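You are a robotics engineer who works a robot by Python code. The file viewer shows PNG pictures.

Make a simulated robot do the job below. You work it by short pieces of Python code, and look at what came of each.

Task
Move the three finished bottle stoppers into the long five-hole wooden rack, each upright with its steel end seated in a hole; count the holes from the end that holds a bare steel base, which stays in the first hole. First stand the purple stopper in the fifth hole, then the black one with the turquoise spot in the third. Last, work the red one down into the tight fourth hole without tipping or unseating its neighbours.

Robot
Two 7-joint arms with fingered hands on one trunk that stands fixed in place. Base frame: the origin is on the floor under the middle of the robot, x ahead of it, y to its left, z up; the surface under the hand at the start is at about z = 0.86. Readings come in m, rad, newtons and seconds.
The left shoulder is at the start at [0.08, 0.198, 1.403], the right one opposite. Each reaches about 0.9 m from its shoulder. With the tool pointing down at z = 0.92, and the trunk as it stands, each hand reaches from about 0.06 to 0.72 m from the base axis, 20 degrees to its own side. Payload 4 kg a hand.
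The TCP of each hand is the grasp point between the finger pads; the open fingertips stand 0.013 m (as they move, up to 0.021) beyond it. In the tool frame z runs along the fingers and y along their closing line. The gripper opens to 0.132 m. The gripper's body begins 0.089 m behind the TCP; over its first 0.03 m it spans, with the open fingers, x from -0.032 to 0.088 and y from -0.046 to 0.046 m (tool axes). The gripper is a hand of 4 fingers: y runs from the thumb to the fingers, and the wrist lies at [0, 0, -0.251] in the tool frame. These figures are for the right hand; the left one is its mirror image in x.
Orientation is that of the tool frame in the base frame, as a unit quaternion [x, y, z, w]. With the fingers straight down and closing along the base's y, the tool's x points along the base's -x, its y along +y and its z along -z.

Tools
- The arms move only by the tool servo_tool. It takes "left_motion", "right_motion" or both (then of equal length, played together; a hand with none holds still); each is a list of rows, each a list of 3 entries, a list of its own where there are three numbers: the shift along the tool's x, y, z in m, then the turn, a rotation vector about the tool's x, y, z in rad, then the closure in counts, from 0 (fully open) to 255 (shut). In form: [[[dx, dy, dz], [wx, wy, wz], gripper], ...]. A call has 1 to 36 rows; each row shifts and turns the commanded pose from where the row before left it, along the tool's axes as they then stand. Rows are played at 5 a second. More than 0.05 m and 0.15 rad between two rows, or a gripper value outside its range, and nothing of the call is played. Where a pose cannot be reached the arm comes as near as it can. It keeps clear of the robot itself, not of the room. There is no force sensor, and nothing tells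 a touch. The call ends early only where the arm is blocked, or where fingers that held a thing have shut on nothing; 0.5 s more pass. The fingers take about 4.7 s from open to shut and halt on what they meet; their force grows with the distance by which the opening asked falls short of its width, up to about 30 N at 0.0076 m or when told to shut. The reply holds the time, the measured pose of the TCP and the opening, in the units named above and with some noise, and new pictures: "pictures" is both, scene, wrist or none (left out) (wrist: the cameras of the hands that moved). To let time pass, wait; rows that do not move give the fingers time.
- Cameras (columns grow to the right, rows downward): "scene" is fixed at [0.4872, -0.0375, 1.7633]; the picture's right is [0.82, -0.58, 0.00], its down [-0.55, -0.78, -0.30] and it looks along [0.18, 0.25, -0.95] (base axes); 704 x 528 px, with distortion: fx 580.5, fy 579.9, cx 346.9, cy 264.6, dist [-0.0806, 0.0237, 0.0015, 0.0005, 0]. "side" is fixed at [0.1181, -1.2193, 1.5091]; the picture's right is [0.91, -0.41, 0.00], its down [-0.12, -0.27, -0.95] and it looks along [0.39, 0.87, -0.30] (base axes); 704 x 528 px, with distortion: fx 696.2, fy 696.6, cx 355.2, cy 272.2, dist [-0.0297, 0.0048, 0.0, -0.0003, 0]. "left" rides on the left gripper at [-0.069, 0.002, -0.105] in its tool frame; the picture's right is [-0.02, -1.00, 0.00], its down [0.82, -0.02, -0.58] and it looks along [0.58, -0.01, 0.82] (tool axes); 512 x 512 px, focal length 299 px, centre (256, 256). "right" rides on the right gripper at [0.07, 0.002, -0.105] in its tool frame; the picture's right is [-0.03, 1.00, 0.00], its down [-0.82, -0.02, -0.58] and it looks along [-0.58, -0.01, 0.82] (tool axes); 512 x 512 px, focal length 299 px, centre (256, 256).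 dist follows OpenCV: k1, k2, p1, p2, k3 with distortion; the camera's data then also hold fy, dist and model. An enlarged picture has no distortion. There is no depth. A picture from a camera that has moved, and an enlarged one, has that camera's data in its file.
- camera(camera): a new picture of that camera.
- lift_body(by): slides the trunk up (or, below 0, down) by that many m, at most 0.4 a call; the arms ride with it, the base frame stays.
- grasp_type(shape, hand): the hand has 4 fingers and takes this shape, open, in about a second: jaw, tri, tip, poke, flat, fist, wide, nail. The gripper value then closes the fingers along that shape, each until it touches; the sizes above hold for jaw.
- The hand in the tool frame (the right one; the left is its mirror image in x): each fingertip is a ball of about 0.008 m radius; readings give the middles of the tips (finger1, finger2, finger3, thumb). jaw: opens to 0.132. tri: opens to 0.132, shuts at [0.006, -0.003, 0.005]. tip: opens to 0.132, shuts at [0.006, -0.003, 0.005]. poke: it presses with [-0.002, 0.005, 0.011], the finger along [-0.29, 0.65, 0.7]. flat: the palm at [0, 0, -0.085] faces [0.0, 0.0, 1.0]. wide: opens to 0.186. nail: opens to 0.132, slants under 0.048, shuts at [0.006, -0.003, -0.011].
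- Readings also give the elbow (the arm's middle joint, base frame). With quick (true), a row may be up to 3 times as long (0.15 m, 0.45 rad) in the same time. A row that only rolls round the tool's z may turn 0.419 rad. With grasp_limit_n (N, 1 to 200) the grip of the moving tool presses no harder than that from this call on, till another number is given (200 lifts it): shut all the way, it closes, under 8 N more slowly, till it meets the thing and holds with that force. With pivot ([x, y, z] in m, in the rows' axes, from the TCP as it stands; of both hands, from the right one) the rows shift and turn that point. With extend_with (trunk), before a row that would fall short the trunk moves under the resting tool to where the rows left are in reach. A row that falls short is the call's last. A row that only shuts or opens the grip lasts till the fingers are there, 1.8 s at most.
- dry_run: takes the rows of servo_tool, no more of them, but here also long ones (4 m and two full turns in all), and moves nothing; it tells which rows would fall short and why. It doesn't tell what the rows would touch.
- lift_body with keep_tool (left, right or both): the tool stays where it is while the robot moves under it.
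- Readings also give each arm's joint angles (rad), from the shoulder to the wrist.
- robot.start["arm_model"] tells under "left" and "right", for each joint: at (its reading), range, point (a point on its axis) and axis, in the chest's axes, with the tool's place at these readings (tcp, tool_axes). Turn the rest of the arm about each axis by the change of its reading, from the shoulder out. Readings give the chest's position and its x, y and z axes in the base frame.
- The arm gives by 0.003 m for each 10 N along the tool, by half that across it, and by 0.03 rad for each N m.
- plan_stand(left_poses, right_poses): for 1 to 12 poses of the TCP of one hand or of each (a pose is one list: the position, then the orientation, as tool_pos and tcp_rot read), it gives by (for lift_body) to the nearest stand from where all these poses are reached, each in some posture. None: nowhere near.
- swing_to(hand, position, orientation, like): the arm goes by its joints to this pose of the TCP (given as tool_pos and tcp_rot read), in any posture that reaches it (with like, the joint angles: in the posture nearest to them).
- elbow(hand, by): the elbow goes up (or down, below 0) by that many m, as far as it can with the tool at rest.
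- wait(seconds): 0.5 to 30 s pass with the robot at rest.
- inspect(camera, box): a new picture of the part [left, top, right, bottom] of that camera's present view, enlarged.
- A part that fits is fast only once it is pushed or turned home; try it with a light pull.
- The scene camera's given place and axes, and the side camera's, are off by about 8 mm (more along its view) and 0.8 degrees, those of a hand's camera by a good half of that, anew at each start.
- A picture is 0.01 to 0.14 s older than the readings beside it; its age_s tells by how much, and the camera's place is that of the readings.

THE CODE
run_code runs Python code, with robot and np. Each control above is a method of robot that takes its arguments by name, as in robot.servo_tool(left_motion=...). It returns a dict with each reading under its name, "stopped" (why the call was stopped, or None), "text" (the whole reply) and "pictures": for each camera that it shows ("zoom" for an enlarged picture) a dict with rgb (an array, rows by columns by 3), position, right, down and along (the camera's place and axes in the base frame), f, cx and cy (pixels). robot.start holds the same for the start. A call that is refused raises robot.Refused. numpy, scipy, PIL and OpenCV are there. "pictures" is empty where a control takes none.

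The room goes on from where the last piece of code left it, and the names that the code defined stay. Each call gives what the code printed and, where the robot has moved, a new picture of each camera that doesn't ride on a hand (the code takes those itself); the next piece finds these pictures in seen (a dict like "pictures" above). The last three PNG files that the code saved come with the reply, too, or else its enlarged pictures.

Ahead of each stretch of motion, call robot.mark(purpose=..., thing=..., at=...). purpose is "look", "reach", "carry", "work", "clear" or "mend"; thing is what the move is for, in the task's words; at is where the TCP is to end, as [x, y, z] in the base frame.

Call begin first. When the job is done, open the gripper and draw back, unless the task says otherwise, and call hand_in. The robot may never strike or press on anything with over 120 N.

Request:
begin()

```text
The code runs in /workdir/runs/start0.
time_s: 0.0
left_tool_pos: [0.4699, 0.3508, 1.0997]
left_tcp_rot: [0.0, 1.0, 0.002, -0.001]
left_gripper_width: 0.1317
left_shape: jaw
left_fingertips: [[-0.0179, 0.0733, 0.0053], [0.018, 0.0743, 0.0047], [0.0177, -0.0744, 0.0055], [-0.0184, -0.0743, 0.0057]]
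left_joint angles: [0.379, -0.276, 1.669, 0.644, 1.204, -2.763, 2.395]
left_elbow: [0.1985, 0.244, 1.2463]
right_tool_pos: [0.622, -0.1432, 1.1333]
right_tcp_rot: [0.0, 1.0, -0.001, 0.0]
right_gripper_width: 0.1321
right_shape: jaw
right_fingertips: [[0.0182, 0.0737, 0.0057], [-0.0178, 0.0738, 0.0049], [-0.0178, -0.0737, 0.0052], [0.0176, -0.0735, 0.0052]]
right_joint angles: [-0.099, 0.52, 0.939, 0.604, 1.843, 2.864, 0.372]
right_elbow: [0.3322, -0.1722, 1.2741]
trunk travel left (down, up): [-0.813, 0.027]
chest position: [0.0039, 0.0005, 1.4023]
chest axes: [[1.0, 0.0, -0.0027], [0.0, 1.0, -0.0005], [0.0027, 0.0005, 1.0]]
at 0 s; pictures: scene, side
```

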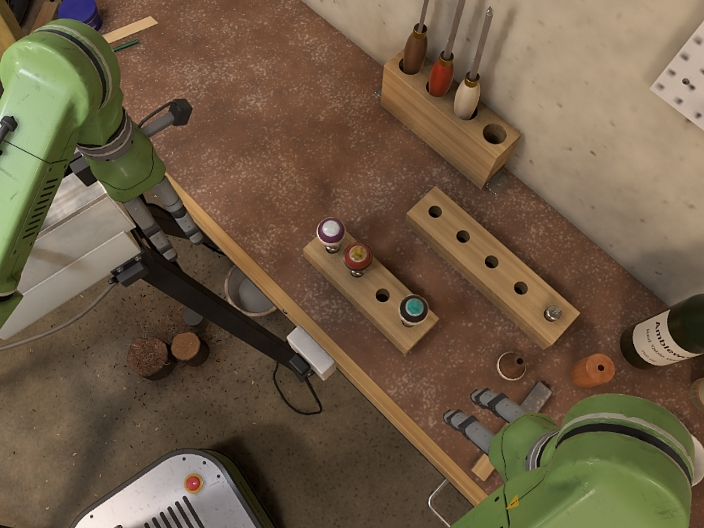

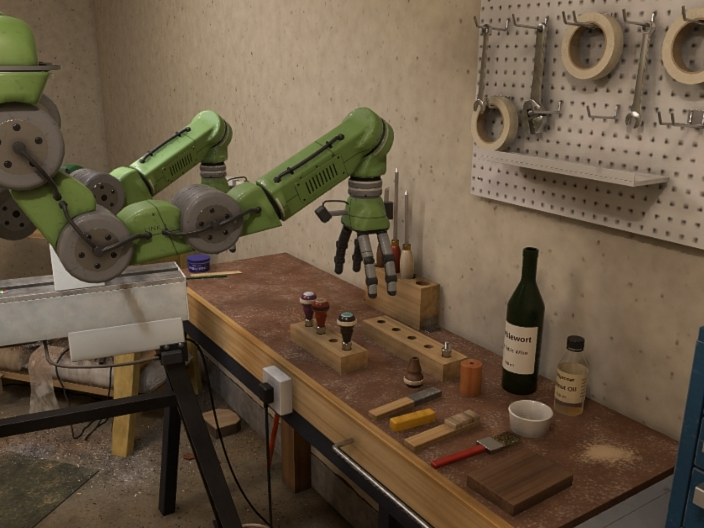

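```python
import numpy as np, cv2
from PIL import Image
print(robot.start.keys())
print(robot.start['arm_model'])
for k,v in robot.start['pictures'].items():
    print(k,{a:b for a,b in v.items() if a!='rgb'})
z1=robot.inspect(camera='scene',box=[290,190,450,360])
z2=robot.inspect(camera='scene',box=[400,175,590,365])
z3=robot.inspect(camera='side',box=[280,270,480,400])
for z in (z1,z2,z3):
    p=z['pictures']['zoom']; print(p['rgb'].shape,{a:b for a,b in p.items() if a!='rgb'})
```

```text
dict_keys(['stopped', 'text', 'time_s', 'left_tool_pos', 'left_tcp_rot', 'left_gripper_width', 'left_shape', 'left_fingertips', 'left_joint angles', 'left_elbow', 'right_tool_pos', 'right_tcp_rot', 'right_gripper_width', 'right_shape', 'right_fingertips', 'right_joint angles', 'right_elbow', 'trunk travel left (down, up)', 'chest position', 'chest axes', 'pictures', 'arm_model'])
{'left': {'at': [0.37943, -0.27576, 1.66871, 0.6442, 1.20375, -2.76233, 2.39477], 'range': [[-1.8675, 1.8675], [-1.15192, 2.16421], [-0.45379, 1.65806], [0.03491, 2.56563], [-2.86234, 2.86234], [-2.86234, 2.86234], [-3.00197, 3.00197]], 'point': [[0.0759, 0.1967, 0.1005], [0.0762, 0.1968, 0.0005], [0.0341, 0.1799, -0.1613], [0.1936, 0.2435, -0.155], [0.2896, 0.2818, -0.1431], [0.4615, 0.3504, -0.0493], [0.4619, 0.3506, -0.1193]], 'axis': [[-0.0027, -0.0005, 1.0], [0.3705, -0.9288, 0.0005], [0.3705, -0.9288, 0.0005], [0.3705, -0.9288, 0.0005], [-0.8284, -0.3307, -0.452], [-0.6387, -0.589, 0.495], [-0.0059, -0.0024, 1.0]], 'slides': [False, False, False, False, False, False, False], 'tcp': [0.4629, 0.351, -0.3006], 'tool_axes': [[-1.0, 0.0006, -0.0058], [0.0006, 1.0, 0.0024], [0.0059, 0.0024, -1.0]]}, 'right': {'at': [-0.09931, 0.52011, 0.93916, 0.60458, 1.84254, 2.86478, 0.37106], 'range': [[-1.8675, 1.8675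], [-1.15192, 2.16421], [-0.45379, 1.65806], [0.03491, 2.56563], [-2.86234, 2.86234], [-2.86234, 2.86234], [-3.00197, 3.00197]], 'point': [[0.0759, -0.1983, 0.1003], [0.0762, -0.1983, 0.0002], [0.1596, -0.1899, -0.1453], [0.3296, -0.173, -0.1277], [0.4321, -0.1628, -0.1129], [0.6137, -0.1447, -0.0142], [0.6141, -0.1447, -0.0842]], 'axis': [[0.0027, 0.0005, -1.0], [0.0991, -0.9951, -0.0002], [0.0991, -0.9951, -0.0002], [0.0991, -0.9951, -0.0002], [0.8752, 0.087, 0.4758], [0.8096, 0.3144, -0.4956], [0.0052, 0.001, -1.0]], 'slides': [False, False, False, False, False, False, False], 'tcp': [0.6151, -0.1445, -0.2655], 'tool_axes': [[-1.0, 0.0002, -0.0052], [0.0002, 1.0, 0.001], [0.0052, 0.001, -1.0]]}}
scene {'position': array([ 0.4872, -0.0375,  1.7633]), 'right': array([ 0.8153, -0.579 ,  0.    ]), 'down': array([-0.5516, -0.7768, -0.3039]), 'along': array([ 0.176 ,  0.2478, -0.9527]), 'f': 580.5, 'cx': 346.9, 'cy': 264.6, 'fy': 579.9, 'dist': array([-0.0806,  0.0237,  0.0015,  0.0005,  0.    ]), 'model': 'radial', 'age_s': 0.022}
right {'position': array([ 0.5518, -0.1427,  1.2387]), 'right': array([ 0.025 ,  0.9997, -0.0018]), 'down': array([ 0.8155, -0.0194,  0.5785]), 'along': array([ 0.5783, -0.016 , -0.8157]), 'f': 299.4, 'cx': 256.0, 'cy': 256.0, 'age_s': 0.048}
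left {'position': array([0.5375, 0.3535, 1.2046]), 'right': array([ 0.0257, -0.9997, -0.0019]), 'down': array([-0.8153, -0.0221,  0.5787]), 'along': array([-0.5785, -0.0133, -0.8156]), 'f': 299.4, 'cx': 256.0, 'cy': 256.0, 'age_s': 0.047}
side {'position': array([ 0.1181, -1.2193,  1.5091]), 'right': array([ 0.9131, -0.4076,  0.    ]), 'down': array([-0.1218, -0.2727, -0.9544]), 'along': array([ 0.389 ,  0.8715, -0.2987]), 'f': 696.2, 'cx': 355.2, 'cy': 272.2, 'fy': 696.6, 'dist': array([-0.0297,  0.0048,  0.    , -0.0003,  0.    ]), 'model': 'radial', 'age_s': 0.038}
(525, 704, 3) {'position': array([ 0.4872, -0.0375,  1.7633]), 'right': array([ 0.8153, -0.579 ,  0.    ]), 'down': array([-0.5516, -0.7768, -0.3039]), 'along': array([ 0.176 ,  0.2478, -0.9527]), 'f': 1782.8, 'cx': 280.6, 'cy': 230.3, 'age_s': 0.022}
(525, 704, 3) {'position': array([ 0.4872, -0.0375,  1.7633]), 'right': array([ 0.8153, -0.579 ,  0.    ]), 'down': array([-0.5516, -0.7768, -0.3039]), 'along': array([ 0.176 ,  0.2478, -0.9527]), 'f': 1577.8, 'cx': -55.9, 'cy': 248.0, 'age_s': 0.022}
(525, 704, 3) {'position': array([ 0.1181, -1.2193,  1.5091]), 'right': array([ 0.9131, -0.4076,  0.    ]), 'down': array([-0.1218, -0.2727, -0.9544]), 'along': array([ 0.389 ,  0.8715, -0.2987]), 'f': 2446.6, 'cx': 264.5, 'cy': 41.3, 'age_s': 0.038}
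at 0 s; pictures: 002_zoom.png, 003_zoom.png, 004_zoom.png
```

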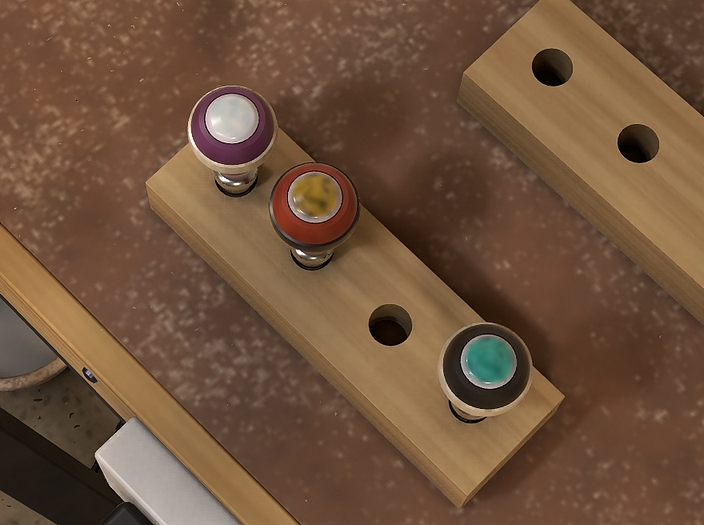

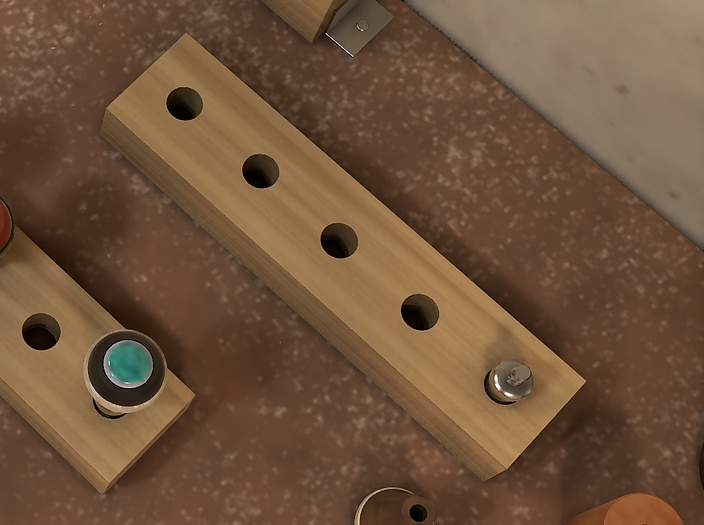

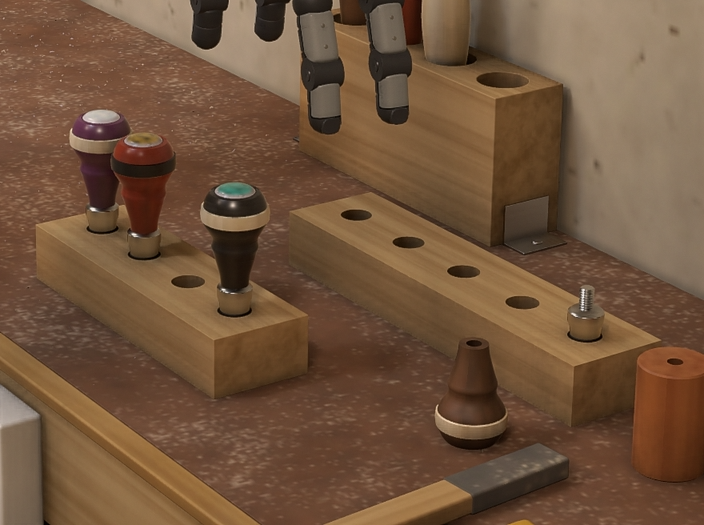

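```python
Z1=z1['pictures']['zoom'];Z2=z2['pictures']['zoom'];Z3=z3['pictures']['zoom']
z4=robot.inspect(camera='side',box=[285,283,385,383]);Z4=z4['pictures']['zoom']
cr=robot.camera(camera='right')['pictures']['right']
cl=robot.camera(camera='left')['pictures']['left']
Image.fromarray(Z4['rgb']).save('a.png')
Image.fromarray(cr['rgb']).resize((1024,1024),Image.LANCZOS).save('b.png')
Image.fromarray(cl['rgb']).save('c.png')
print({a:b for a,b in Z4.items() if a!='rgb'})
print({a:b for a,b in cr.items() if a!='rgb'})
```

```text
{'position': array([ 0.1181, -1.2193,  1.5091]), 'right': array([ 0.9131, -0.4076,  0.    ]), 'down': array([-0.1218, -0.2727, -0.9544]), 'along': array([ 0.389 ,  0.8715, -0.2987]), 'f': 3652.2, 'cx': 457.9, 'cy': -56.7, 'age_s': 0.038}
{'position': array([ 0.5518, -0.1427,  1.2387]), 'right': array([ 0.025 ,  0.9997, -0.0018]), 'down': array([ 0.8155, -0.0194,  0.5785]), 'along': array([ 0.5783, -0.016 , -0.8157]), 'f': 299.4, 'cx': 256.0, 'cy': 256.0, 'age_s': 0.048}
at 0 s; pictures: a.png, b.png, c.png
```

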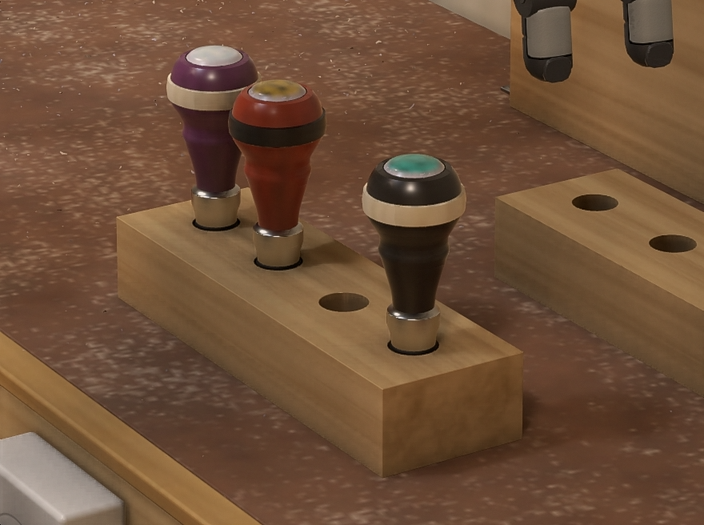

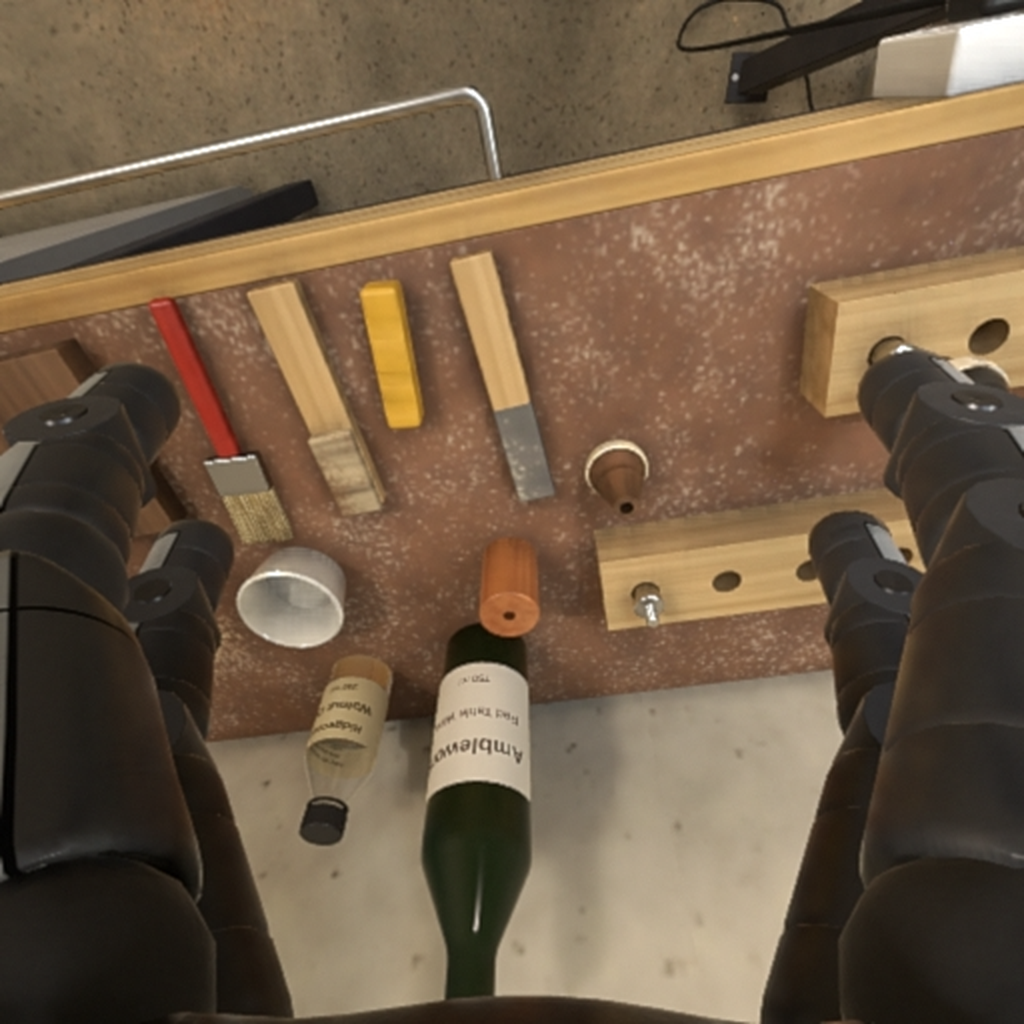

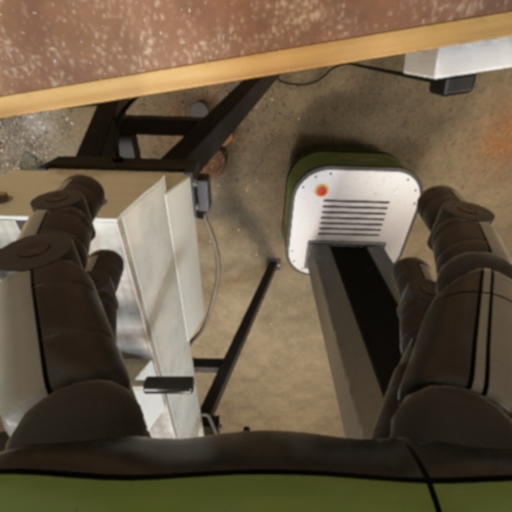

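```python
from scipy.spatial.transform import Rotation as Rot
from scipy.optimize import least_squares
np.set_printoptions(precision=4,suppress=True,linewidth=160)
def ray(c,u,v):
    d=c['along']+c['right']*(u-c['cx'])/c['f']+c['down']*(v-c['cy'])/c.get('fy',c['f'])
    return np.array(c['position']),d/np.linalg.norm(d)
def proj(c,p):
    d=np.array(p)-c['position']; z=d@c['along']
    return np.stack([c['cx']+c['f']*(d@c['right'])/z,c['cy']+c.get('fy',c['f'])*(d@c['down'])/z],-1)
def tri(*obs):
    A=np.zeros((3,3));b=np.zeros(3);rs=[ray(c,*uv) for c,uv in obs]
    for o,d in rs:
        M=np.eye(3)-np.outer(d,d);A+=M;b+=M@o
    p=np.linalg.solve(A,b)
    return p,np.array([np.linalg.norm(np.cross(p-o,d)) for o,d in rs])
def onz(c,uv,z):
    o,d=ray(c,*uv);return o+d*(z-o[2])/d[2]
F={'purple':[(Z1,(232,118)),(Z4,(214,56))],'red':[(Z1,(314,196)),(Z4,(277,90))],'black':[(Z1,(488,361)),(Z4,(414,164))],
'sh':[(Z1,(390,325)),(Z4,(343,301)),(cr,(989/2,335/2))],
'sc1':[(Z1,(146,183)),(Z4,(117,217))],'sc2':[(Z1,(463,495)),(Z4,(383,389)),(cr,(838/2,300/2))],'sc3':[(Z1,(564,398)),(Z4,(523,353)),(cr,(827/2,417/2))],
'h5':[(Z2,(184,103)),(Z3,(356,215))],'h4':[(Z2,(260,171)),(Z3,(408,242))],'h3':[(Z2,(339,241)),(Z3,(463,271))],'h2':[(Z2,(420,312)),(Z3,(522,302)),(cr,(363,290))],
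'lc1':[(Z2,(187,33)),(Z3,(371,192))],'lc2':[(Z2,(107,107)),(Z3,(289,211))],'lc3':[(Z2,(586,381)),(Z3,(660,342)),(cr,(304.5,315))],'lc4':[(Z2,(507,468)),(Z3,(574,365))],
'sb2':[(Z1,(459,508)),(Z4,(383,476)),(cr,(808/2,285/2))],'lb4':[(Z2,(487,481)),(Z3,(572,425)),(cr,(594/2,530/2))]}
for k,o in F.items():
    print(k,*tri(*o[:2]), tri(*o) if len(o)>2 else '')
```

```text
purple [0.6454 0.2262 0.9763] [0.0008 0.0008] 
red [0.6542 0.172  0.9767] [0.0007 0.0007] 
black [0.6717 0.0623 0.978 ] [0.0011 0.0011] 
sh [0.6616 0.1155 0.8987] [0.0012 0.0012] (array([0.6651, 0.1179, 0.9017]), array([0.0043, 0.0056, 0.0091]))
sc1 [0.605  0.2486 0.8978] [0.0005 0.0005] 
sc2 [0.641  0.026  0.8984] [0.0001 0.0001] (array([0.6448, 0.0292, 0.8998]), array([0.0051, 0.0039, 0.0083]))
sc3 [0.7094 0.0359 0.8982] [0.0015 0.0015] (array([0.7131, 0.0393, 0.9019]), array([0.0052, 0.0065, 0.0104]))
h5 [0.8135 0.1797 0.8968] [0.0023 0.0023] 
h4 [0.8227 0.1199 0.8976] [0.0024 0.0024] 
h3 [0.832  0.06   0.8984] [0.0029 0.0029] 
h2 [0.842  0.0009 0.8986] [0.0032 0.0032] (array([0.8442, 0.0027, 0.9033]), array([0.0032, 0.0076, 0.0091]))
lc1 [0.8426 0.2146 0.897 ] [0.0026 0.0026] 
lc2 [0.7744 0.2041 0.8972] [0.0024 0.0024] 
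lc3 [ 0.8906 -0.083   0.8979] [0.0044 0.0044] (array([ 0.8933, -0.0803,  0.9029]), array([0.004 , 0.0094, 0.0105]))
lc4 [ 0.8224 -0.0945  0.8999] [0.0032 0.0032] 
sb2 [0.6412 0.025  0.8605] [0.001 0.001] (array([0.6457, 0.0286, 0.8615]), array([0.0054, 0.0049, 0.0092]))
lb4 [ 0.8224 -0.0959  0.8618] [0.0037 0.0037] (array([ 0.8261, -0.092 ,  0.8642]), array([0.0052, 0.0074, 0.0094]))
at 0 s; pictures: none, as the robot has not moved
```

```python
z5=robot.inspect(camera='side',box=[318,305,378,360]);Z5=z5['pictures']['zoom']
z6=robot.inspect(camera='side',box=[300,190,420,305]);Z6=z6['pictures']['zoom']
z7=robot.inspect(camera='scene',box=[90,90,230,280]);Z7=z7['pictures']['zoom']
for p in (Z5,Z6,Z7): print({a:b for a,b in p.items() if a in('f','cx','cy')})
```

```text
{'f': 6634.3, 'cx': 420.5, 'cy': -312.3}
{'f': 3178.6, 'cx': 330.0, 'cy': 375.2}
{'f': 1564.7, 'cx': 864.7, 'cy': 482.9}
at 0 s; pictures: 008_zoom.png, 009_zoom.png, 010_zoom.png
```

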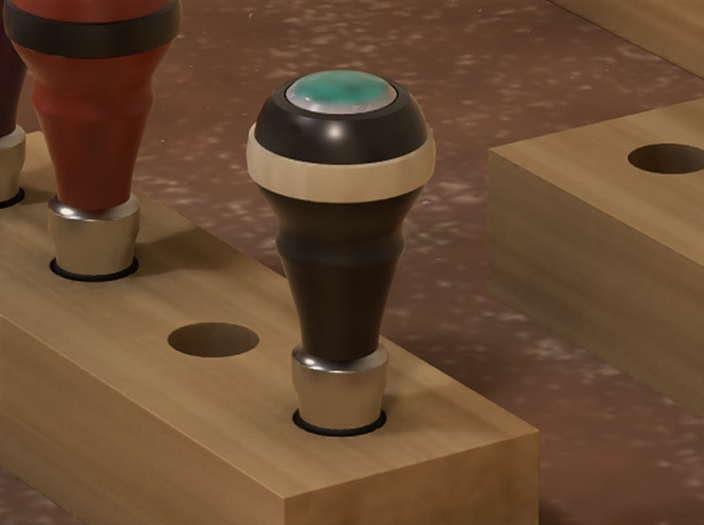

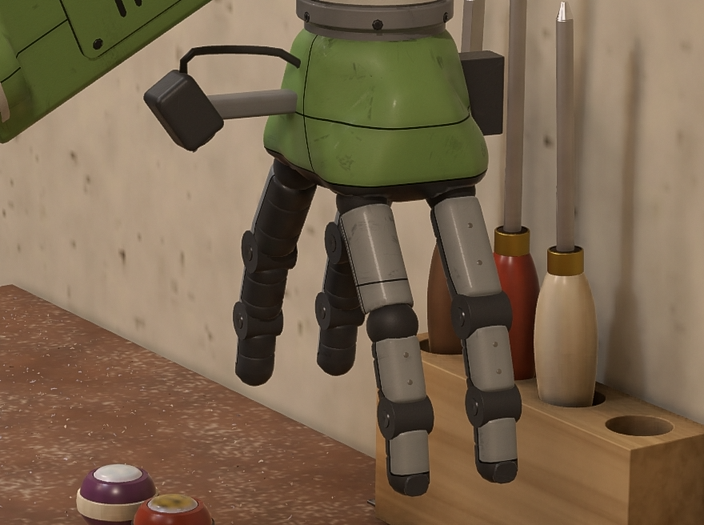

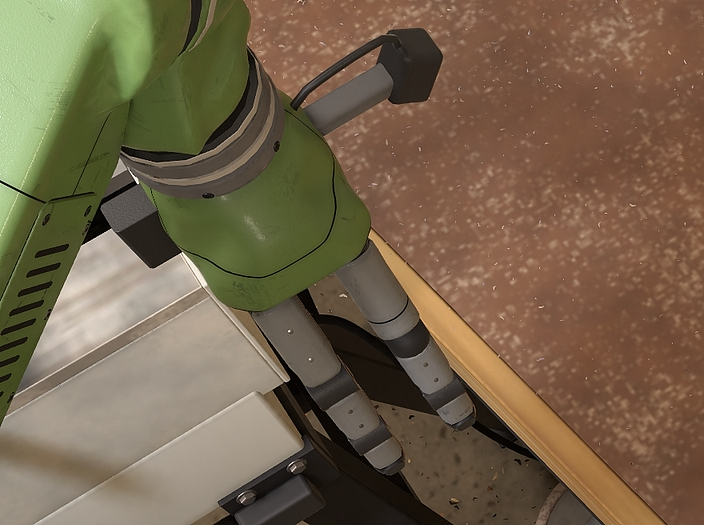

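```python
S0=robot.start['pictures']['scene'];D0=robot.start['pictures']['side']
def undist(c,uv):
    K=np.array([[c['f'],0,c['cx']],[0,c['fy'],c['cy']],[0,0,1]])
    return tuple(cv2.undistortPoints(np.array([[uv]],float),K,np.array(c['dist']),P=K)[0,0])
print('box corner',tri((S0,undist(S0,(128,230))),(D0,undist(D0,(186,280)))))
print('box corner b',tri((S0,undist(S0,(107,194))),(D0,undist(D0,(186,280)))))
print('box corner c',tri((cl,(165,175)),(D0,undist(D0,(186,280)))),tri((cl,(118,218)),(D0,undist(D0,(186,280)))))
print('clamp',tri((S0,undist(S0,(128,272))),(D0,undist(D0,(172,353)))))
print('toolrack top near corner',tri((S0,undist(S0,(492,166))),(Z3,(495,97))))
def Rtool(tilt,yaw):
    t=np.radians(tilt)
    R=np.array([[-np.cos(t),0,np.sin(t)],[0,1,0],[-np.sin(t),0,-np.cos(t)]])
    return Rot.from_euler('z',yaw,degrees=True)*Rot.from_matrix(R)
pts=[[0.6454,0.2262,0.962],[0.6717,0.0623,0.962],[0.6454,0.2262,1.03],[0.8135,0.18,0.955],[0.8227,0.12,0.945],[0.836,0.06,0.955],[0.836,0.06,1.03]]
for tilt in (25,30,35,40,45):
    q=Rtool(tilt,9).as_quat()
    r=robot.plan_stand(left_poses=[list(p)+list(q) for p in pts])
    print(tilt,r['text'] if r else r)
```

```text
box corner (array([0.3982, 0.3898, 0.993 ]), array([0.0052, 0.0052]))
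box corner b (array([0.4046, 0.4709, 0.9695]), array([0.0024, 0.0024]))
box corner c (array([0.4233, 0.4357, 0.9677]), array([0.0244, 0.0244])) (array([0.4075, 0.4737, 0.9677]), array([0.0001, 0.0001]))
clamp (array([0.3473, 0.4235, 0.7999]), array([0.0033, 0.0033]))
toolrack top near corner (array([0.9085, 0.1689, 0.9706]), array([0.0023, 0.0023]))
25 by: None
30 by: None
35 by: None
40 by: None
45 by: -0.2
at 0 s; pictures: scene, side
```

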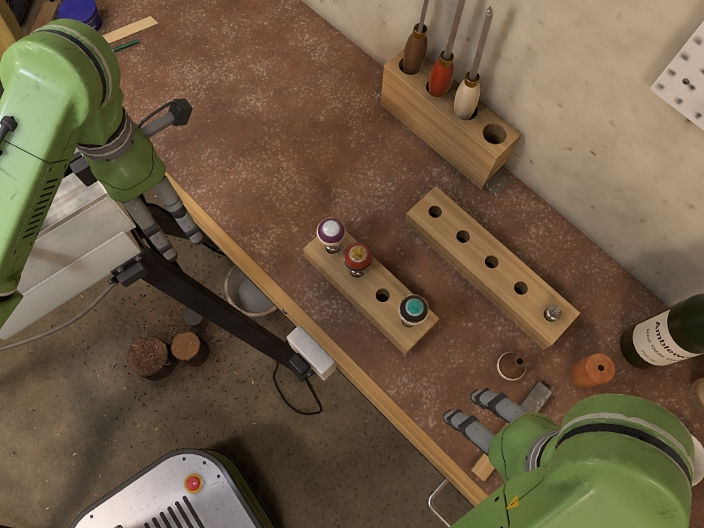

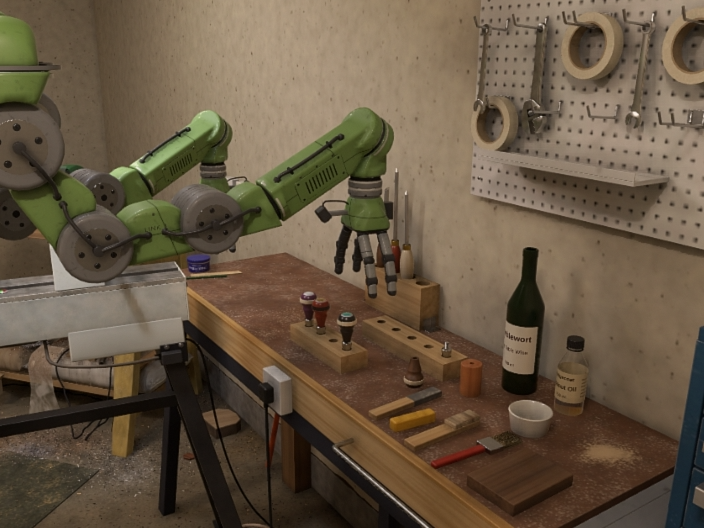

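```python
AM=robot.start['arm_model']
def fk(side,q,full=False):
    m=AM[side];R=np.eye(3);t=np.zeros(3);P=[]
    for i in range(7):
        a=np.array(m['axis'][i]);a/=np.linalg.norm(a);p=np.array(m['point'][i])
        P.append(R@p+t)
        Ri=Rot.from_rotvec(a*(q[i]-m['at'][i])).as_matrix()
        t=R@(p-Ri@p)+t;R=R@Ri
    out=(R@np.array(m['tcp'])+t,R@np.array(m['tool_axes']).T)
    return out+(np.array(P),) if full else out
CH=np.array(robot.start['chest position']);CA=np.array(robot.start['chest axes']).T
def ik(side,p,R,by,q0=None,w=1e-3):
    m=AM[side];rg=np.array(m['range']);q0=np.clip(m['at'] if q0 is None else q0,rg[:,0]+1e-3,rg[:,1]-1e-3)
    def f(q):
        a,B=fk(side,q);a=CA@a+CH+[0,0,by];B=CA@B
        return np.r_[a-p,0.2*(Rot.from_matrix(B)*R.inv()).as_rotvec(),w*(q-q0)]
    s=least_squares(f,q0,bounds=(rg[:,0],rg[:,1]))
    return s.x,np.linalg.norm(s.fun[:6])
print(fk('left',AM['left']['at']))
for tilt in (35,40,45,50):
  for by in (-0.12,-0.16,-0.2):
    print('tilt',tilt,'by',by)
    for p in (pts[0],pts[4],pts[5]):
        q,e=ik('left',np.array(p),Rtool(tilt,9),by)
        P=fk('left',q,True)[2]
        print('  ',q.round(2),round(e,4),'ext',np.linalg.norm(P[5]-P[1]).round(3),'elbow',(P[3]+CH+[0,0,by]).round(2))
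for tilt in (38,40,42,45,50,55):
  for yaw in (9,0,-8):
    q=Rtool(tilt,yaw).as_quat()
    print(tilt,yaw,[robot.plan_stand(left_poses=[list(p)+list(q)])['text'] for p in (pts[0],pts[3],pts[4],pts[5])])
```

```text
(array([ 0.4629,  0.351 , -0.3006]), array([[-1.    ,  0.0006,  0.0059],
       [ 0.0006,  1.    ,  0.0024],
       [-0.0058,  0.0024, -1.    ]]))
tilt 35 by -0.12
   [ 0.02 -0.19  1.26  0.96  0.43 -1.7   2.22] 0.0 ext 0.438 elbow [0.21 0.2  1.07]
   [-0.16  0.89  0.37  0.4   0.15 -1.27  2.29] 0.0 ext 0.623 elbow [0.38 0.15 1.16]
   [-0.25  1.26 -0.05  0.34  0.04 -1.16  2.39] 0.0002 ext 0.645 elbow [0.4  0.11 1.21]
tilt 35 by -0.16
   [ 0.02 -0.15  1.31  0.96  0.49 -1.82  2.26] 0.0 ext 0.43 elbow [0.22 0.2  1.04]
   [-0.16  0.89  0.45  0.41  0.19 -1.38  2.31] 0.0 ext 0.615 elbow [0.38 0.15 1.13]
   [-0.25  1.18  0.13  0.35  0.1  -1.3   2.4 ] 0.0001 ext 0.639 elbow [0.4  0.11 1.17]
tilt 35 by -0.2
   [ 0.02 -0.09  1.35  0.94  0.55 -1.94  2.32] 0.0 ext 0.424 elbow [0.24 0.2  1.02]
   [-0.16  0.91  0.5   0.41  0.24 -1.48  2.33] 0.0 ext 0.611 elbow [0.38 0.15 1.11]
   [-0.25  1.18  0.21  0.35  0.15 -1.4   2.41] 0.0001 ext 0.635 elbow [0.4  0.11 1.14]
tilt 40 by -0.12
   [ 0.01 -0.27  1.25  1.03  0.37 -1.57  2.17] 0.0 ext 0.426 elbow [0.2  0.2  1.06]
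   [-0.17  0.75  0.49  0.44  0.09 -1.21  2.29] 0.0 ext 0.609 elbow [0.36 0.15 1.14]
   [-0.27  1.    0.24  0.38 -0.01 -1.16  2.4 ] 0.0001 ext 0.633 elbow [0.38 0.12 1.17]
tilt 40 by -0.16
   [ 0.01 -0.23  1.3   1.04  0.42 -1.7   2.22] 0.0 ext 0.415 elbow [0.21 0.2  1.03]
   [-0.17  0.75  0.57  0.46  0.13 -1.31  2.3 ] 0.0 ext 0.601 elbow [0.36 0.15 1.11]
   [-0.27  0.98  0.34  0.39  0.05 -1.27  2.4 ] 0.0 ext 0.625 elbow [0.38 0.12 1.14]
tilt 40 by -0.2
   [ 0.01 -0.18  1.35  1.04  0.48 -1.82  2.26] 0.0 ext 0.409 elbow [0.22 0.2  1.  ]
   [-0.17  0.77  0.62  0.46  0.18 -1.41  2.32] 0.0 ext 0.596 elbow [0.37 0.15 1.09]
   [-0.27  0.99  0.4   0.4   0.09 -1.36  2.41] 0.0 ext 0.621 elbow [0.38 0.12 1.12]
tilt 45 by -0.12
   [ 0.   -0.34  1.23  1.11  0.3  -1.45  2.14] 0.0 ext 0.415 elbow [0.18 0.2  1.05]
   [-0.18  0.64  0.57  0.49  0.01 -1.12  2.29] 0.0 ext 0.598 elbow [0.35 0.15 1.12]
   [-0.28  0.85  0.37  0.42 -0.08 -1.1   2.41] 0.0 ext 0.622 elbow [0.37 0.12 1.15]
tilt 45 by -0.16
   [ 0.   -0.31  1.28  1.12  0.35 -1.57  2.17] 0.0 ext 0.403 elbow [0.19 0.2  1.02]
   [-0.18  0.64  0.64  0.5   0.06 -1.23  2.3 ] 0.0 ext 0.589 elbow [0.35 0.15 1.09]
   [-0.28  0.84  0.46  0.44 -0.02 -1.2   2.41] 0.0 ext 0.613 elbow [0.37 0.12 1.12]
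tilt 45 by -0.2
   [ 0.   -0.26  1.33  1.12  0.41 -1.7   2.21] 0.0 ext 0.395 elbow [0.2  0.2  0.99]
   [-0.18  0.66  0.7   0.51  0.11 -1.33  2.3 ] 0.0 ext 0.582 elbow [0.35 0.15 1.07]
   [-0.28  0.86  0.52  0.44  0.02 -1.3   2.41] 0.0 ext 0.607 elbow [0.37 0.12 1.1 ]
tilt 50 by -0.12
   [-0.   -0.4   1.21  1.17  0.23 -1.31  2.1 ] 0.0 ext 0.407 elbow [0.16 0.2  1.04]
   [-0.19  0.55  0.62  0.53 -0.07 -1.03  2.3 ] 0.0 ext 0.59 elbow [0.33 0.15 1.11]
   [-0.29  0.74  0.44  0.46 -0.17 -1.02  2.44] 0.0 ext 0.613 elbow [0.35 0.12 1.13]
tilt 50 by -0.16
   [-0.   -0.38  1.26  1.2   0.28 -1.44  2.13] 0.0 ext 0.394 elbow [0.17 0.2  1.01]
   [-0.19  0.54  0.69  0.55 -0.02 -1.13  2.3 ] 0.0 ext 0.579 elbow [0.33 0.15 1.08]
   [-0.29  0.73  0.53  0.48 -0.11 -1.13  2.42] 0.0 ext 0.603 elbow [0.35 0.12 1.1 ]
tilt 50 by -0.2
   [-0.   -0.33  1.31  1.21  0.34 -1.57  2.17] 0.0 ext 0.383 elbow [0.18 0.2  0.98]
   [-0.19  0.56  0.75  0.56  0.03 -1.23  2.3 ] 0.0 ext 0.571 elbow [0.34 0.15 1.05]
   [-0.29  0.74  0.59  0.49 -0.06 -1.22  2.41] 0.0 ext 0.596 elbow [0.35 0.12 1.08]
38 9 ['by: 0.0', 'by: -0.2', 'by: -0.2', 'by: None']
38 0 ['by: 0.0', 'by: -0.2', 'by: -0.2', 'by: None']
38 -8 ['by: 0.0', 'by: -0.2', 'by: -0.2', 'by: None']
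40 9 ['by: 0.0', 'by: -0.2', 'by: -0.2', 'by: None']
40 0 ['by: 0.0', 'by: -0.2', 'by: -0.2', 'by: -0.2']
40 -8 ['by: 0.0', 'by: -0.2', 'by: -0.2', 'by: -0.2']
42 9 ['by: 0.0', 'by: -0.2', 'by: -0.2', 'by: -0.3']
42 0 ['by: 0.0', 'by: -0.2', 'by: -0.2', 'by: -0.2']
42 -8 ['by: 0.0', 'by: -0.2', 'by: -0.2', 'by: -0.2']
45 9 ['by: 0.0', 'by: -0.2', 'by: -0.2', 'by: -0.2']
45 0 ['by: 0.0', 'by: -0.2', 'by: -0.2', 'by: -0.2']
45 -8 ['by: 0.0', 'by: -0.2', 'by: -0.2', 'by: -0.2']
50 9 ['by: 0.0', 'by: -0.3', 'by: -0.3', 'by: -0.3']
50 0 ['by: 0.0', 'by: -0.3', 'by: -0.3', 'by: -0.3']
50 -8 ['by: 0.0', 'by: -0.3', 'by: -0.3', 'by: -0.3']
55 9 ['by: 0.0', 'by: -0.3', 'by: -0.3', 'by: -0.3']
55 0 ['by: 0.0', 'by: -0.3', 'by: -0.3', 'by: -0.3']
55 -8 ['by: 0.0', 'by: -0.3', 'by: -0.3', 'by: -0.3']
at 0 s; pictures: scene, side
```

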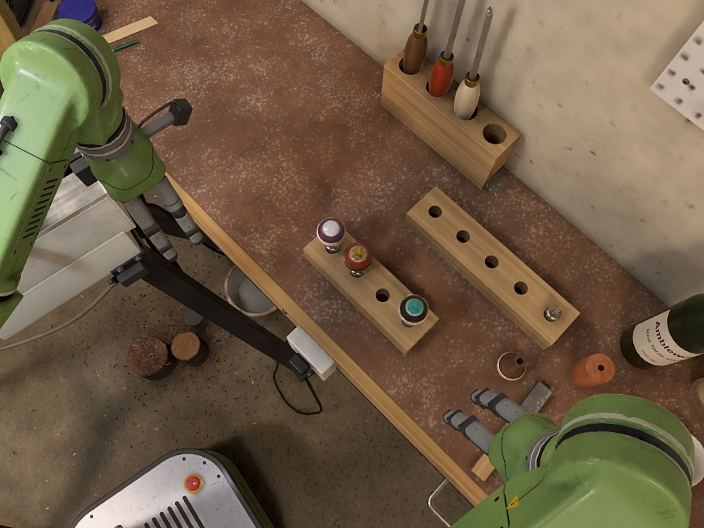

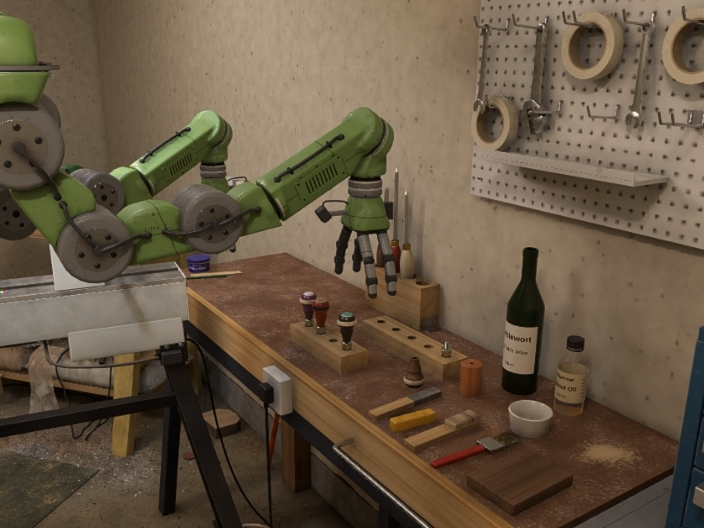

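```python
Rr=Rot.from_quat(robot.start['right_tcp_rot'])
for by in (-0.05,-0.08,-0.1,-0.12,-0.15):
    q,e=ik('right',np.array(robot.start['right_tool_pos']),Rr,by);print(by,q.round(2),round(e,4))
# commanded pose bookkeeping
CMD={'p':np.array(robot.start['left_tool_pos']),'R':Rot.from_quat(robot.start['left_tcp_rot']),'g':0}
def rows_from(poses,p0=None,R0=None):
    p=CMD['p'] if p0 is None else p0;R=CMD['R'] if R0 is None else R0;rows=[]
    for (pn,Rn,g) in poses:
        rows.append([[float(x) for x in R.inv().apply(np.array(pn)-p)],[float(x) for x in (R.inv()*Rn).as_rotvec()],float(g)])
        p=np.array(pn);R=Rn
    return rows
def seg(p0,R0,g0,p1,R1,g1,n,ease=True):
    out=[];rv=(R0.inv()*R1).as_rotvec()
    for i in range(1,n+1):
        s=i/n
        if ease: s=0.35*s+0.65*(3*s*s-2*s**3)
        out.append((np.array(p0)+(np.array(p1)-np.array(p0))*s,R0*Rot.from_rotvec(rv*s),g0+(g1-g0)*i/n))
    return out
RT=Rtool(43,9);zt=RT.apply([0,0,1])
pre=np.array([0.648,0.228,0.964])-0.075*zt
print(pre)
ps=seg(CMD['p'],CMD['R'],0,pre+[0,0,0.15],RT,110,12)
print(robot.dry_run(left_motion=rows_from(ps))['text'])
import inspect as _i
print([m for m in dir(robot) if not m.startswith('_')])
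```

```text
-0.05 [-0.1   0.61  1.09  0.36  1.84  2.86  0.37] 0.0
-0.08 [-0.1   0.69  1.16  0.22  1.84  2.86  0.37] 0.0
-0.1 [-0.1   0.75  1.19  0.13  1.84  2.86  0.37] 0.0
-0.12 [-0.1   0.82  1.2   0.04  1.84  2.86  0.37] 0.0
-0.15 [-0.1   0.86  1.21  0.03  1.84  2.86  0.37] 0.0113
[0.5975 0.22   1.0189]
every row is in reach
left fingertips at the last pose, as now bent (base frame): [[0.6, 0.297, 1.179], [0.574, 0.292, 1.154], [0.597, 0.146, 1.154], [0.623, 0.15, 1.179]]
['Refused', 'start']
at 0 s; pictures: scene, side
```

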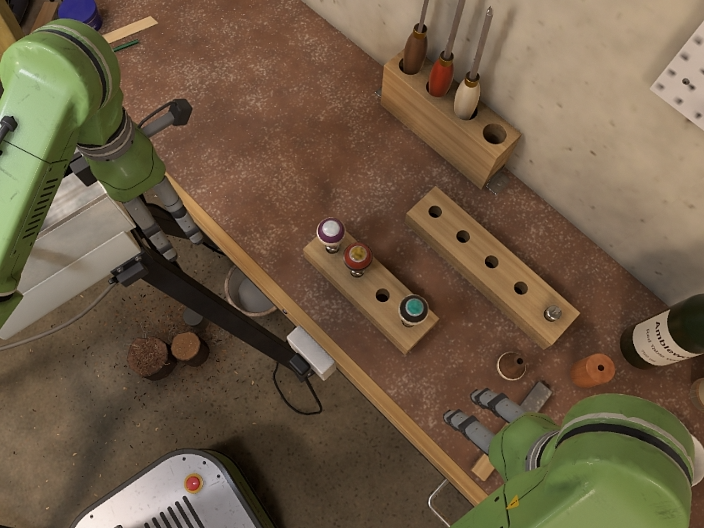

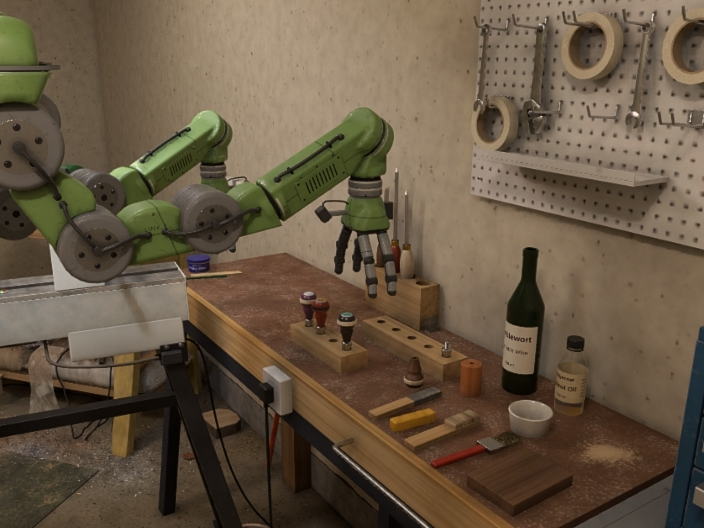

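```python
LOG=[]
def go(poses,pictures='wrist',**kw):
    rows=rows_from(poses)
    r=robot.servo_tool(left_motion=rows,pictures=pictures,**kw) if pictures else robot.servo_tool(left_motion=rows,**kw)
    CMD['p']=np.array(poses[-1][0]);CMD['R']=poses[-1][1];CMD['g']=poses[-1][2]
    LOG.append(r);rep(r);return r
def rep(r):
    p=np.array(r['left_tool_pos']);R=Rot.from_quat(r['left_tcp_rot'])
    print('t',r['time_s'],'stopped',r['stopped'],'pos',p,'err mm',((p-CMD['p'])*1e3).round(1),'rot err deg',np.degrees((R*CMD['R'].inv()).as_rotvec()).round(2),'w',r['left_gripper_width'])
    print('  tips',r['left_fingertips'],'q',r['left_joint angles'],'chest',r['chest position'])
robot.mark(purpose='reach',thing='purple stopper',at=[0.649,0.228,0.962])
ps=seg(CMD['p'],CMD['R'],0,pre+[0,0,0.11],RT,177,16)
r1=go(ps)
print(r1['text'])
L1=r1['pictures']['left']
Image.fromarray(L1['rgb']).resize((1024,1024),Image.LANCZOS).save('a.png')
```

```text
t 4.3 stopped None pos [0.597  0.2207 1.1317] err mm [-0.5  0.7  2.8] rot err deg [-0.03 -0.09 -0.14] w 0.0395
  tips [[-0.0187, 0.0271, 0.0063], [0.0185, 0.0268, 0.0059], [0.0179, -0.0283, 0.0052], [-0.018, -0.0285, 0.0045]] q [-0.01, -0.41, 1.211, 1.424, 0.442, -1.78, 2.255] chest [0.0038, -0.0, 1.4023]
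time_s: 4.3
left_tool_pos: [0.597, 0.2207, 1.1317]
left_tcp_rot: [-0.072, 0.927, 0.028, 0.366]
left_gripper_width: 0.0395
left_shape: jaw
left_fingertips: [[-0.0187, 0.0271, 0.0063], [0.0185, 0.0268, 0.0059], [0.0179, -0.0283, 0.0052], [-0.018, -0.0285, 0.0045]]
left_joint angles: [-0.01, -0.41, 1.211, 1.424, 0.442, -1.78, 2.255]
left_elbow: [0.1586, 0.1971, 1.157]
right_tool_pos: [0.6219, -0.1435, 1.1334]
right_tcp_rot: [0.0, 1.0, -0.001, -0.001]
right_gripper_width: 0.1321
right_shape: jaw
right_fingertips: [[0.0182, 0.0737, 0.0057], [-0.0178, 0.0738, 0.0049], [-0.0178, -0.0737, 0.0052], [0.0176, -0.0735, 0.0052]]
right_joint angles: [-0.099, 0.522, 0.939, 0.602, 1.841, 2.866, 0.37]
right_elbow: [0.3322, -0.1722, 1.2741]
left joints allow a turn about the tool's z of: [5.411, -0.698]
trunk travel left (down, up): [-0.813, 0.027]
chest position: [0.0038, -0.0, 1.4023]
chest axes: [[1.0, 0.0, -0.0026], [0.0, 1.0, -0.0001], [0.0026, 0.0001, 1.0]]
at 4 s; pictures: scene, side, a.png
```

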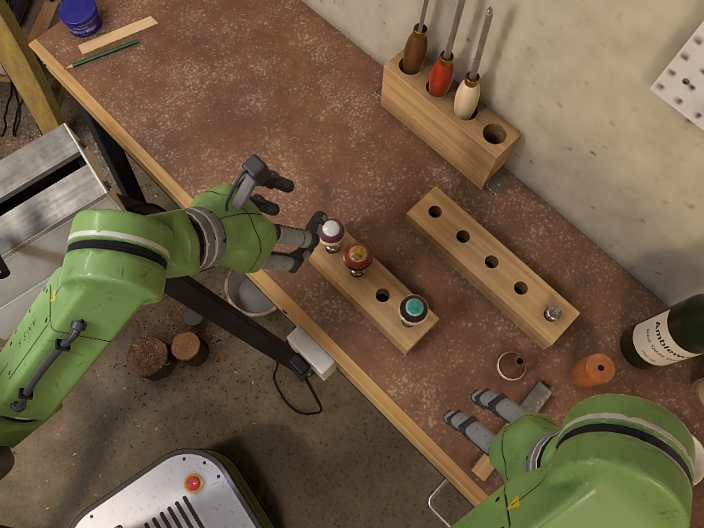

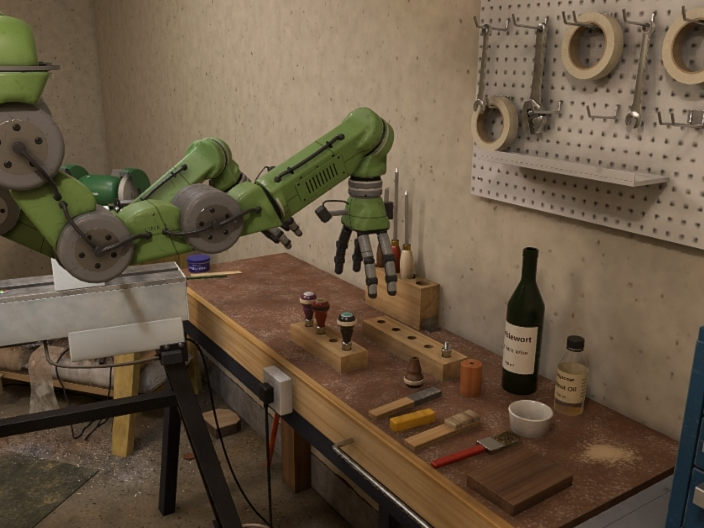

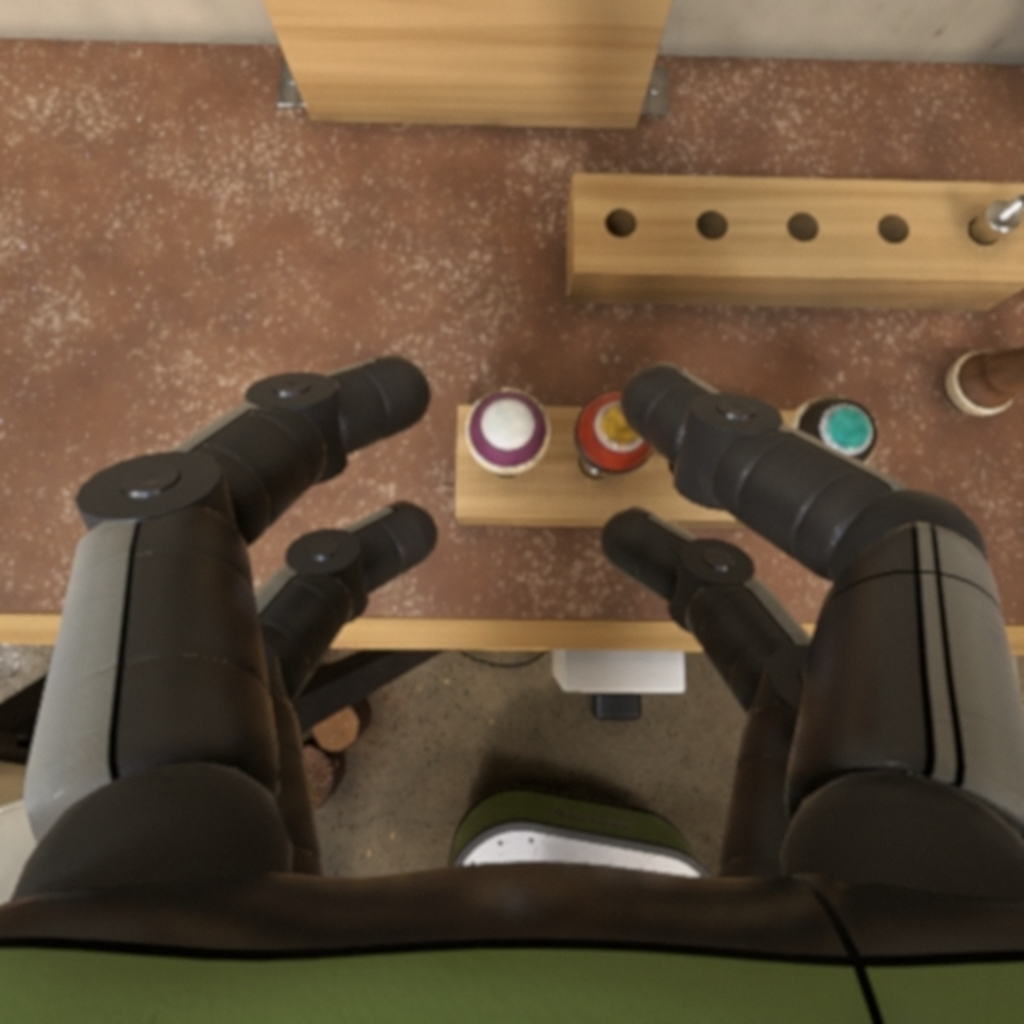

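```python
def zoom(cam,box):
    r=robot.inspect(camera=cam,box=[int(round(b)) for b in box]);p=r['pictures']['zoom'];p['cam']=cam
    return p
print(robot.inspect(camera='left',box=[270,40,470,200]).keys())
L1a=zoom('left',[275,30,475,200]);L1b=zoom('left',[220,160,340,280]);L1c=zoom('left',[370,165,470,265])
for p in (L1,L1a,L1b,L1c): print(p['rgb'].shape,{a:b for a,b in p.items() if a!='rgb'})
# knuckle positions in tool frame
pm=np.array(r1['left_tool_pos']);Rm=Rot.from_quat(r1['left_tcp_rot'])
def onx(c,uv,x):
    o,d=ray(c,*uv);o=Rm.inv().apply(o-pm);d=Rm.inv().apply(d);return o+d*(x-o[0])/d[0]
for nm,uv,x in [('tipUL',(392,396),-.018),('dUL',(291,391),-.027),('mUL',(150,485),-.028),('tipLL',(408,532),.018),('dLL',(322,552),.009),('tipUR',(657,401),-.018),('dUR',(736,413),-.027),('tipLR',(632,537),.018),('dLR',(717,561),.009)]:
    print(nm,onx(L1,np.array(uv)/2,x))
print('cam in tool',Rm.inv().apply(L1['position']-pm),Rm.inv().apply(L1['right']),Rm.inv().apply(L1['down']),Rm.inv().apply(L1['along']))
for n,p in zip('abc',(L1a,L1b,L1c)): Image.fromarray(p['rgb']).save(n+'.png')
```

```text
dict_keys(['stopped', 'text', '2.56 times; it has an f, cx and cy of its own', 'pictures'])
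(512, 512, 3) {'position': array([0.5757, 0.2186, 1.2546]), 'right': array([ 0.1724, -0.9849,  0.0181]), 'down': array([-0.9754, -0.1733, -0.1361]), 'along': array([ 0.1372,  0.0059, -0.9905]), 'f': 299.4, 'cx': 256.0, 'cy': 256.0, 'age_s': 0.049}
(512, 512, 3) {'position': array([0.5757, 0.2186, 1.2546]), 'right': array([ 0.1724, -0.9849,  0.0181]), 'down': array([-0.9754, -0.1733, -0.1361]), 'along': array([ 0.1372,  0.0059, -0.9905]), 'f': 766.5, 'cx': -48.6, 'cy': 617.0, 'age_s': 0.049, 'cam': 'left'}
(512, 512, 3) {'position': array([0.5757, 0.2186, 1.2546]), 'right': array([ 0.1724, -0.9849,  0.0181]), 'down': array([-0.9754, -0.1733, -0.1361]), 'along': array([ 0.1372,  0.0059, -0.9905]), 'f': 1277.5, 'cx': 153.6, 'cy': 409.6, 'age_s': 0.049, 'cam': 'left'}
(512, 512, 3) {'position': array([0.5757, 0.2186, 1.2546]), 'right': array([ 0.1724, -0.9849,  0.0181]), 'down': array([-0.9754, -0.1733, -0.1361]), 'along': array([ 0.1372,  0.0059, -0.9905]), 'f': 1533.0, 'cx': -583.7, 'cy': 465.9, 'age_s': 0.049, 'cam': 'left'}
tipUL [-0.018   0.0237  0.0059]
dUL [-0.027   0.0363 -0.0128]
mUL [-0.028   0.044  -0.0432]
tipLL [0.018  0.0236 0.0088]
dLL [ 0.009   0.0375 -0.0103]
tipUR [-0.018  -0.0292  0.0065]
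dUR [-0.027  -0.0357 -0.0172]
tipLR [ 0.018  -0.0296  0.0086]
dLR [ 0.009  -0.0426 -0.0106]
cam in tool [-0.0683  0.0011 -0.1044] [-0.0254 -0.9997  0.    ] [ 0.8163 -0.0208 -0.5772] [ 0.577  -0.0145  0.8166]
at 4 s; pictures: a.png, b.png, c.png
```

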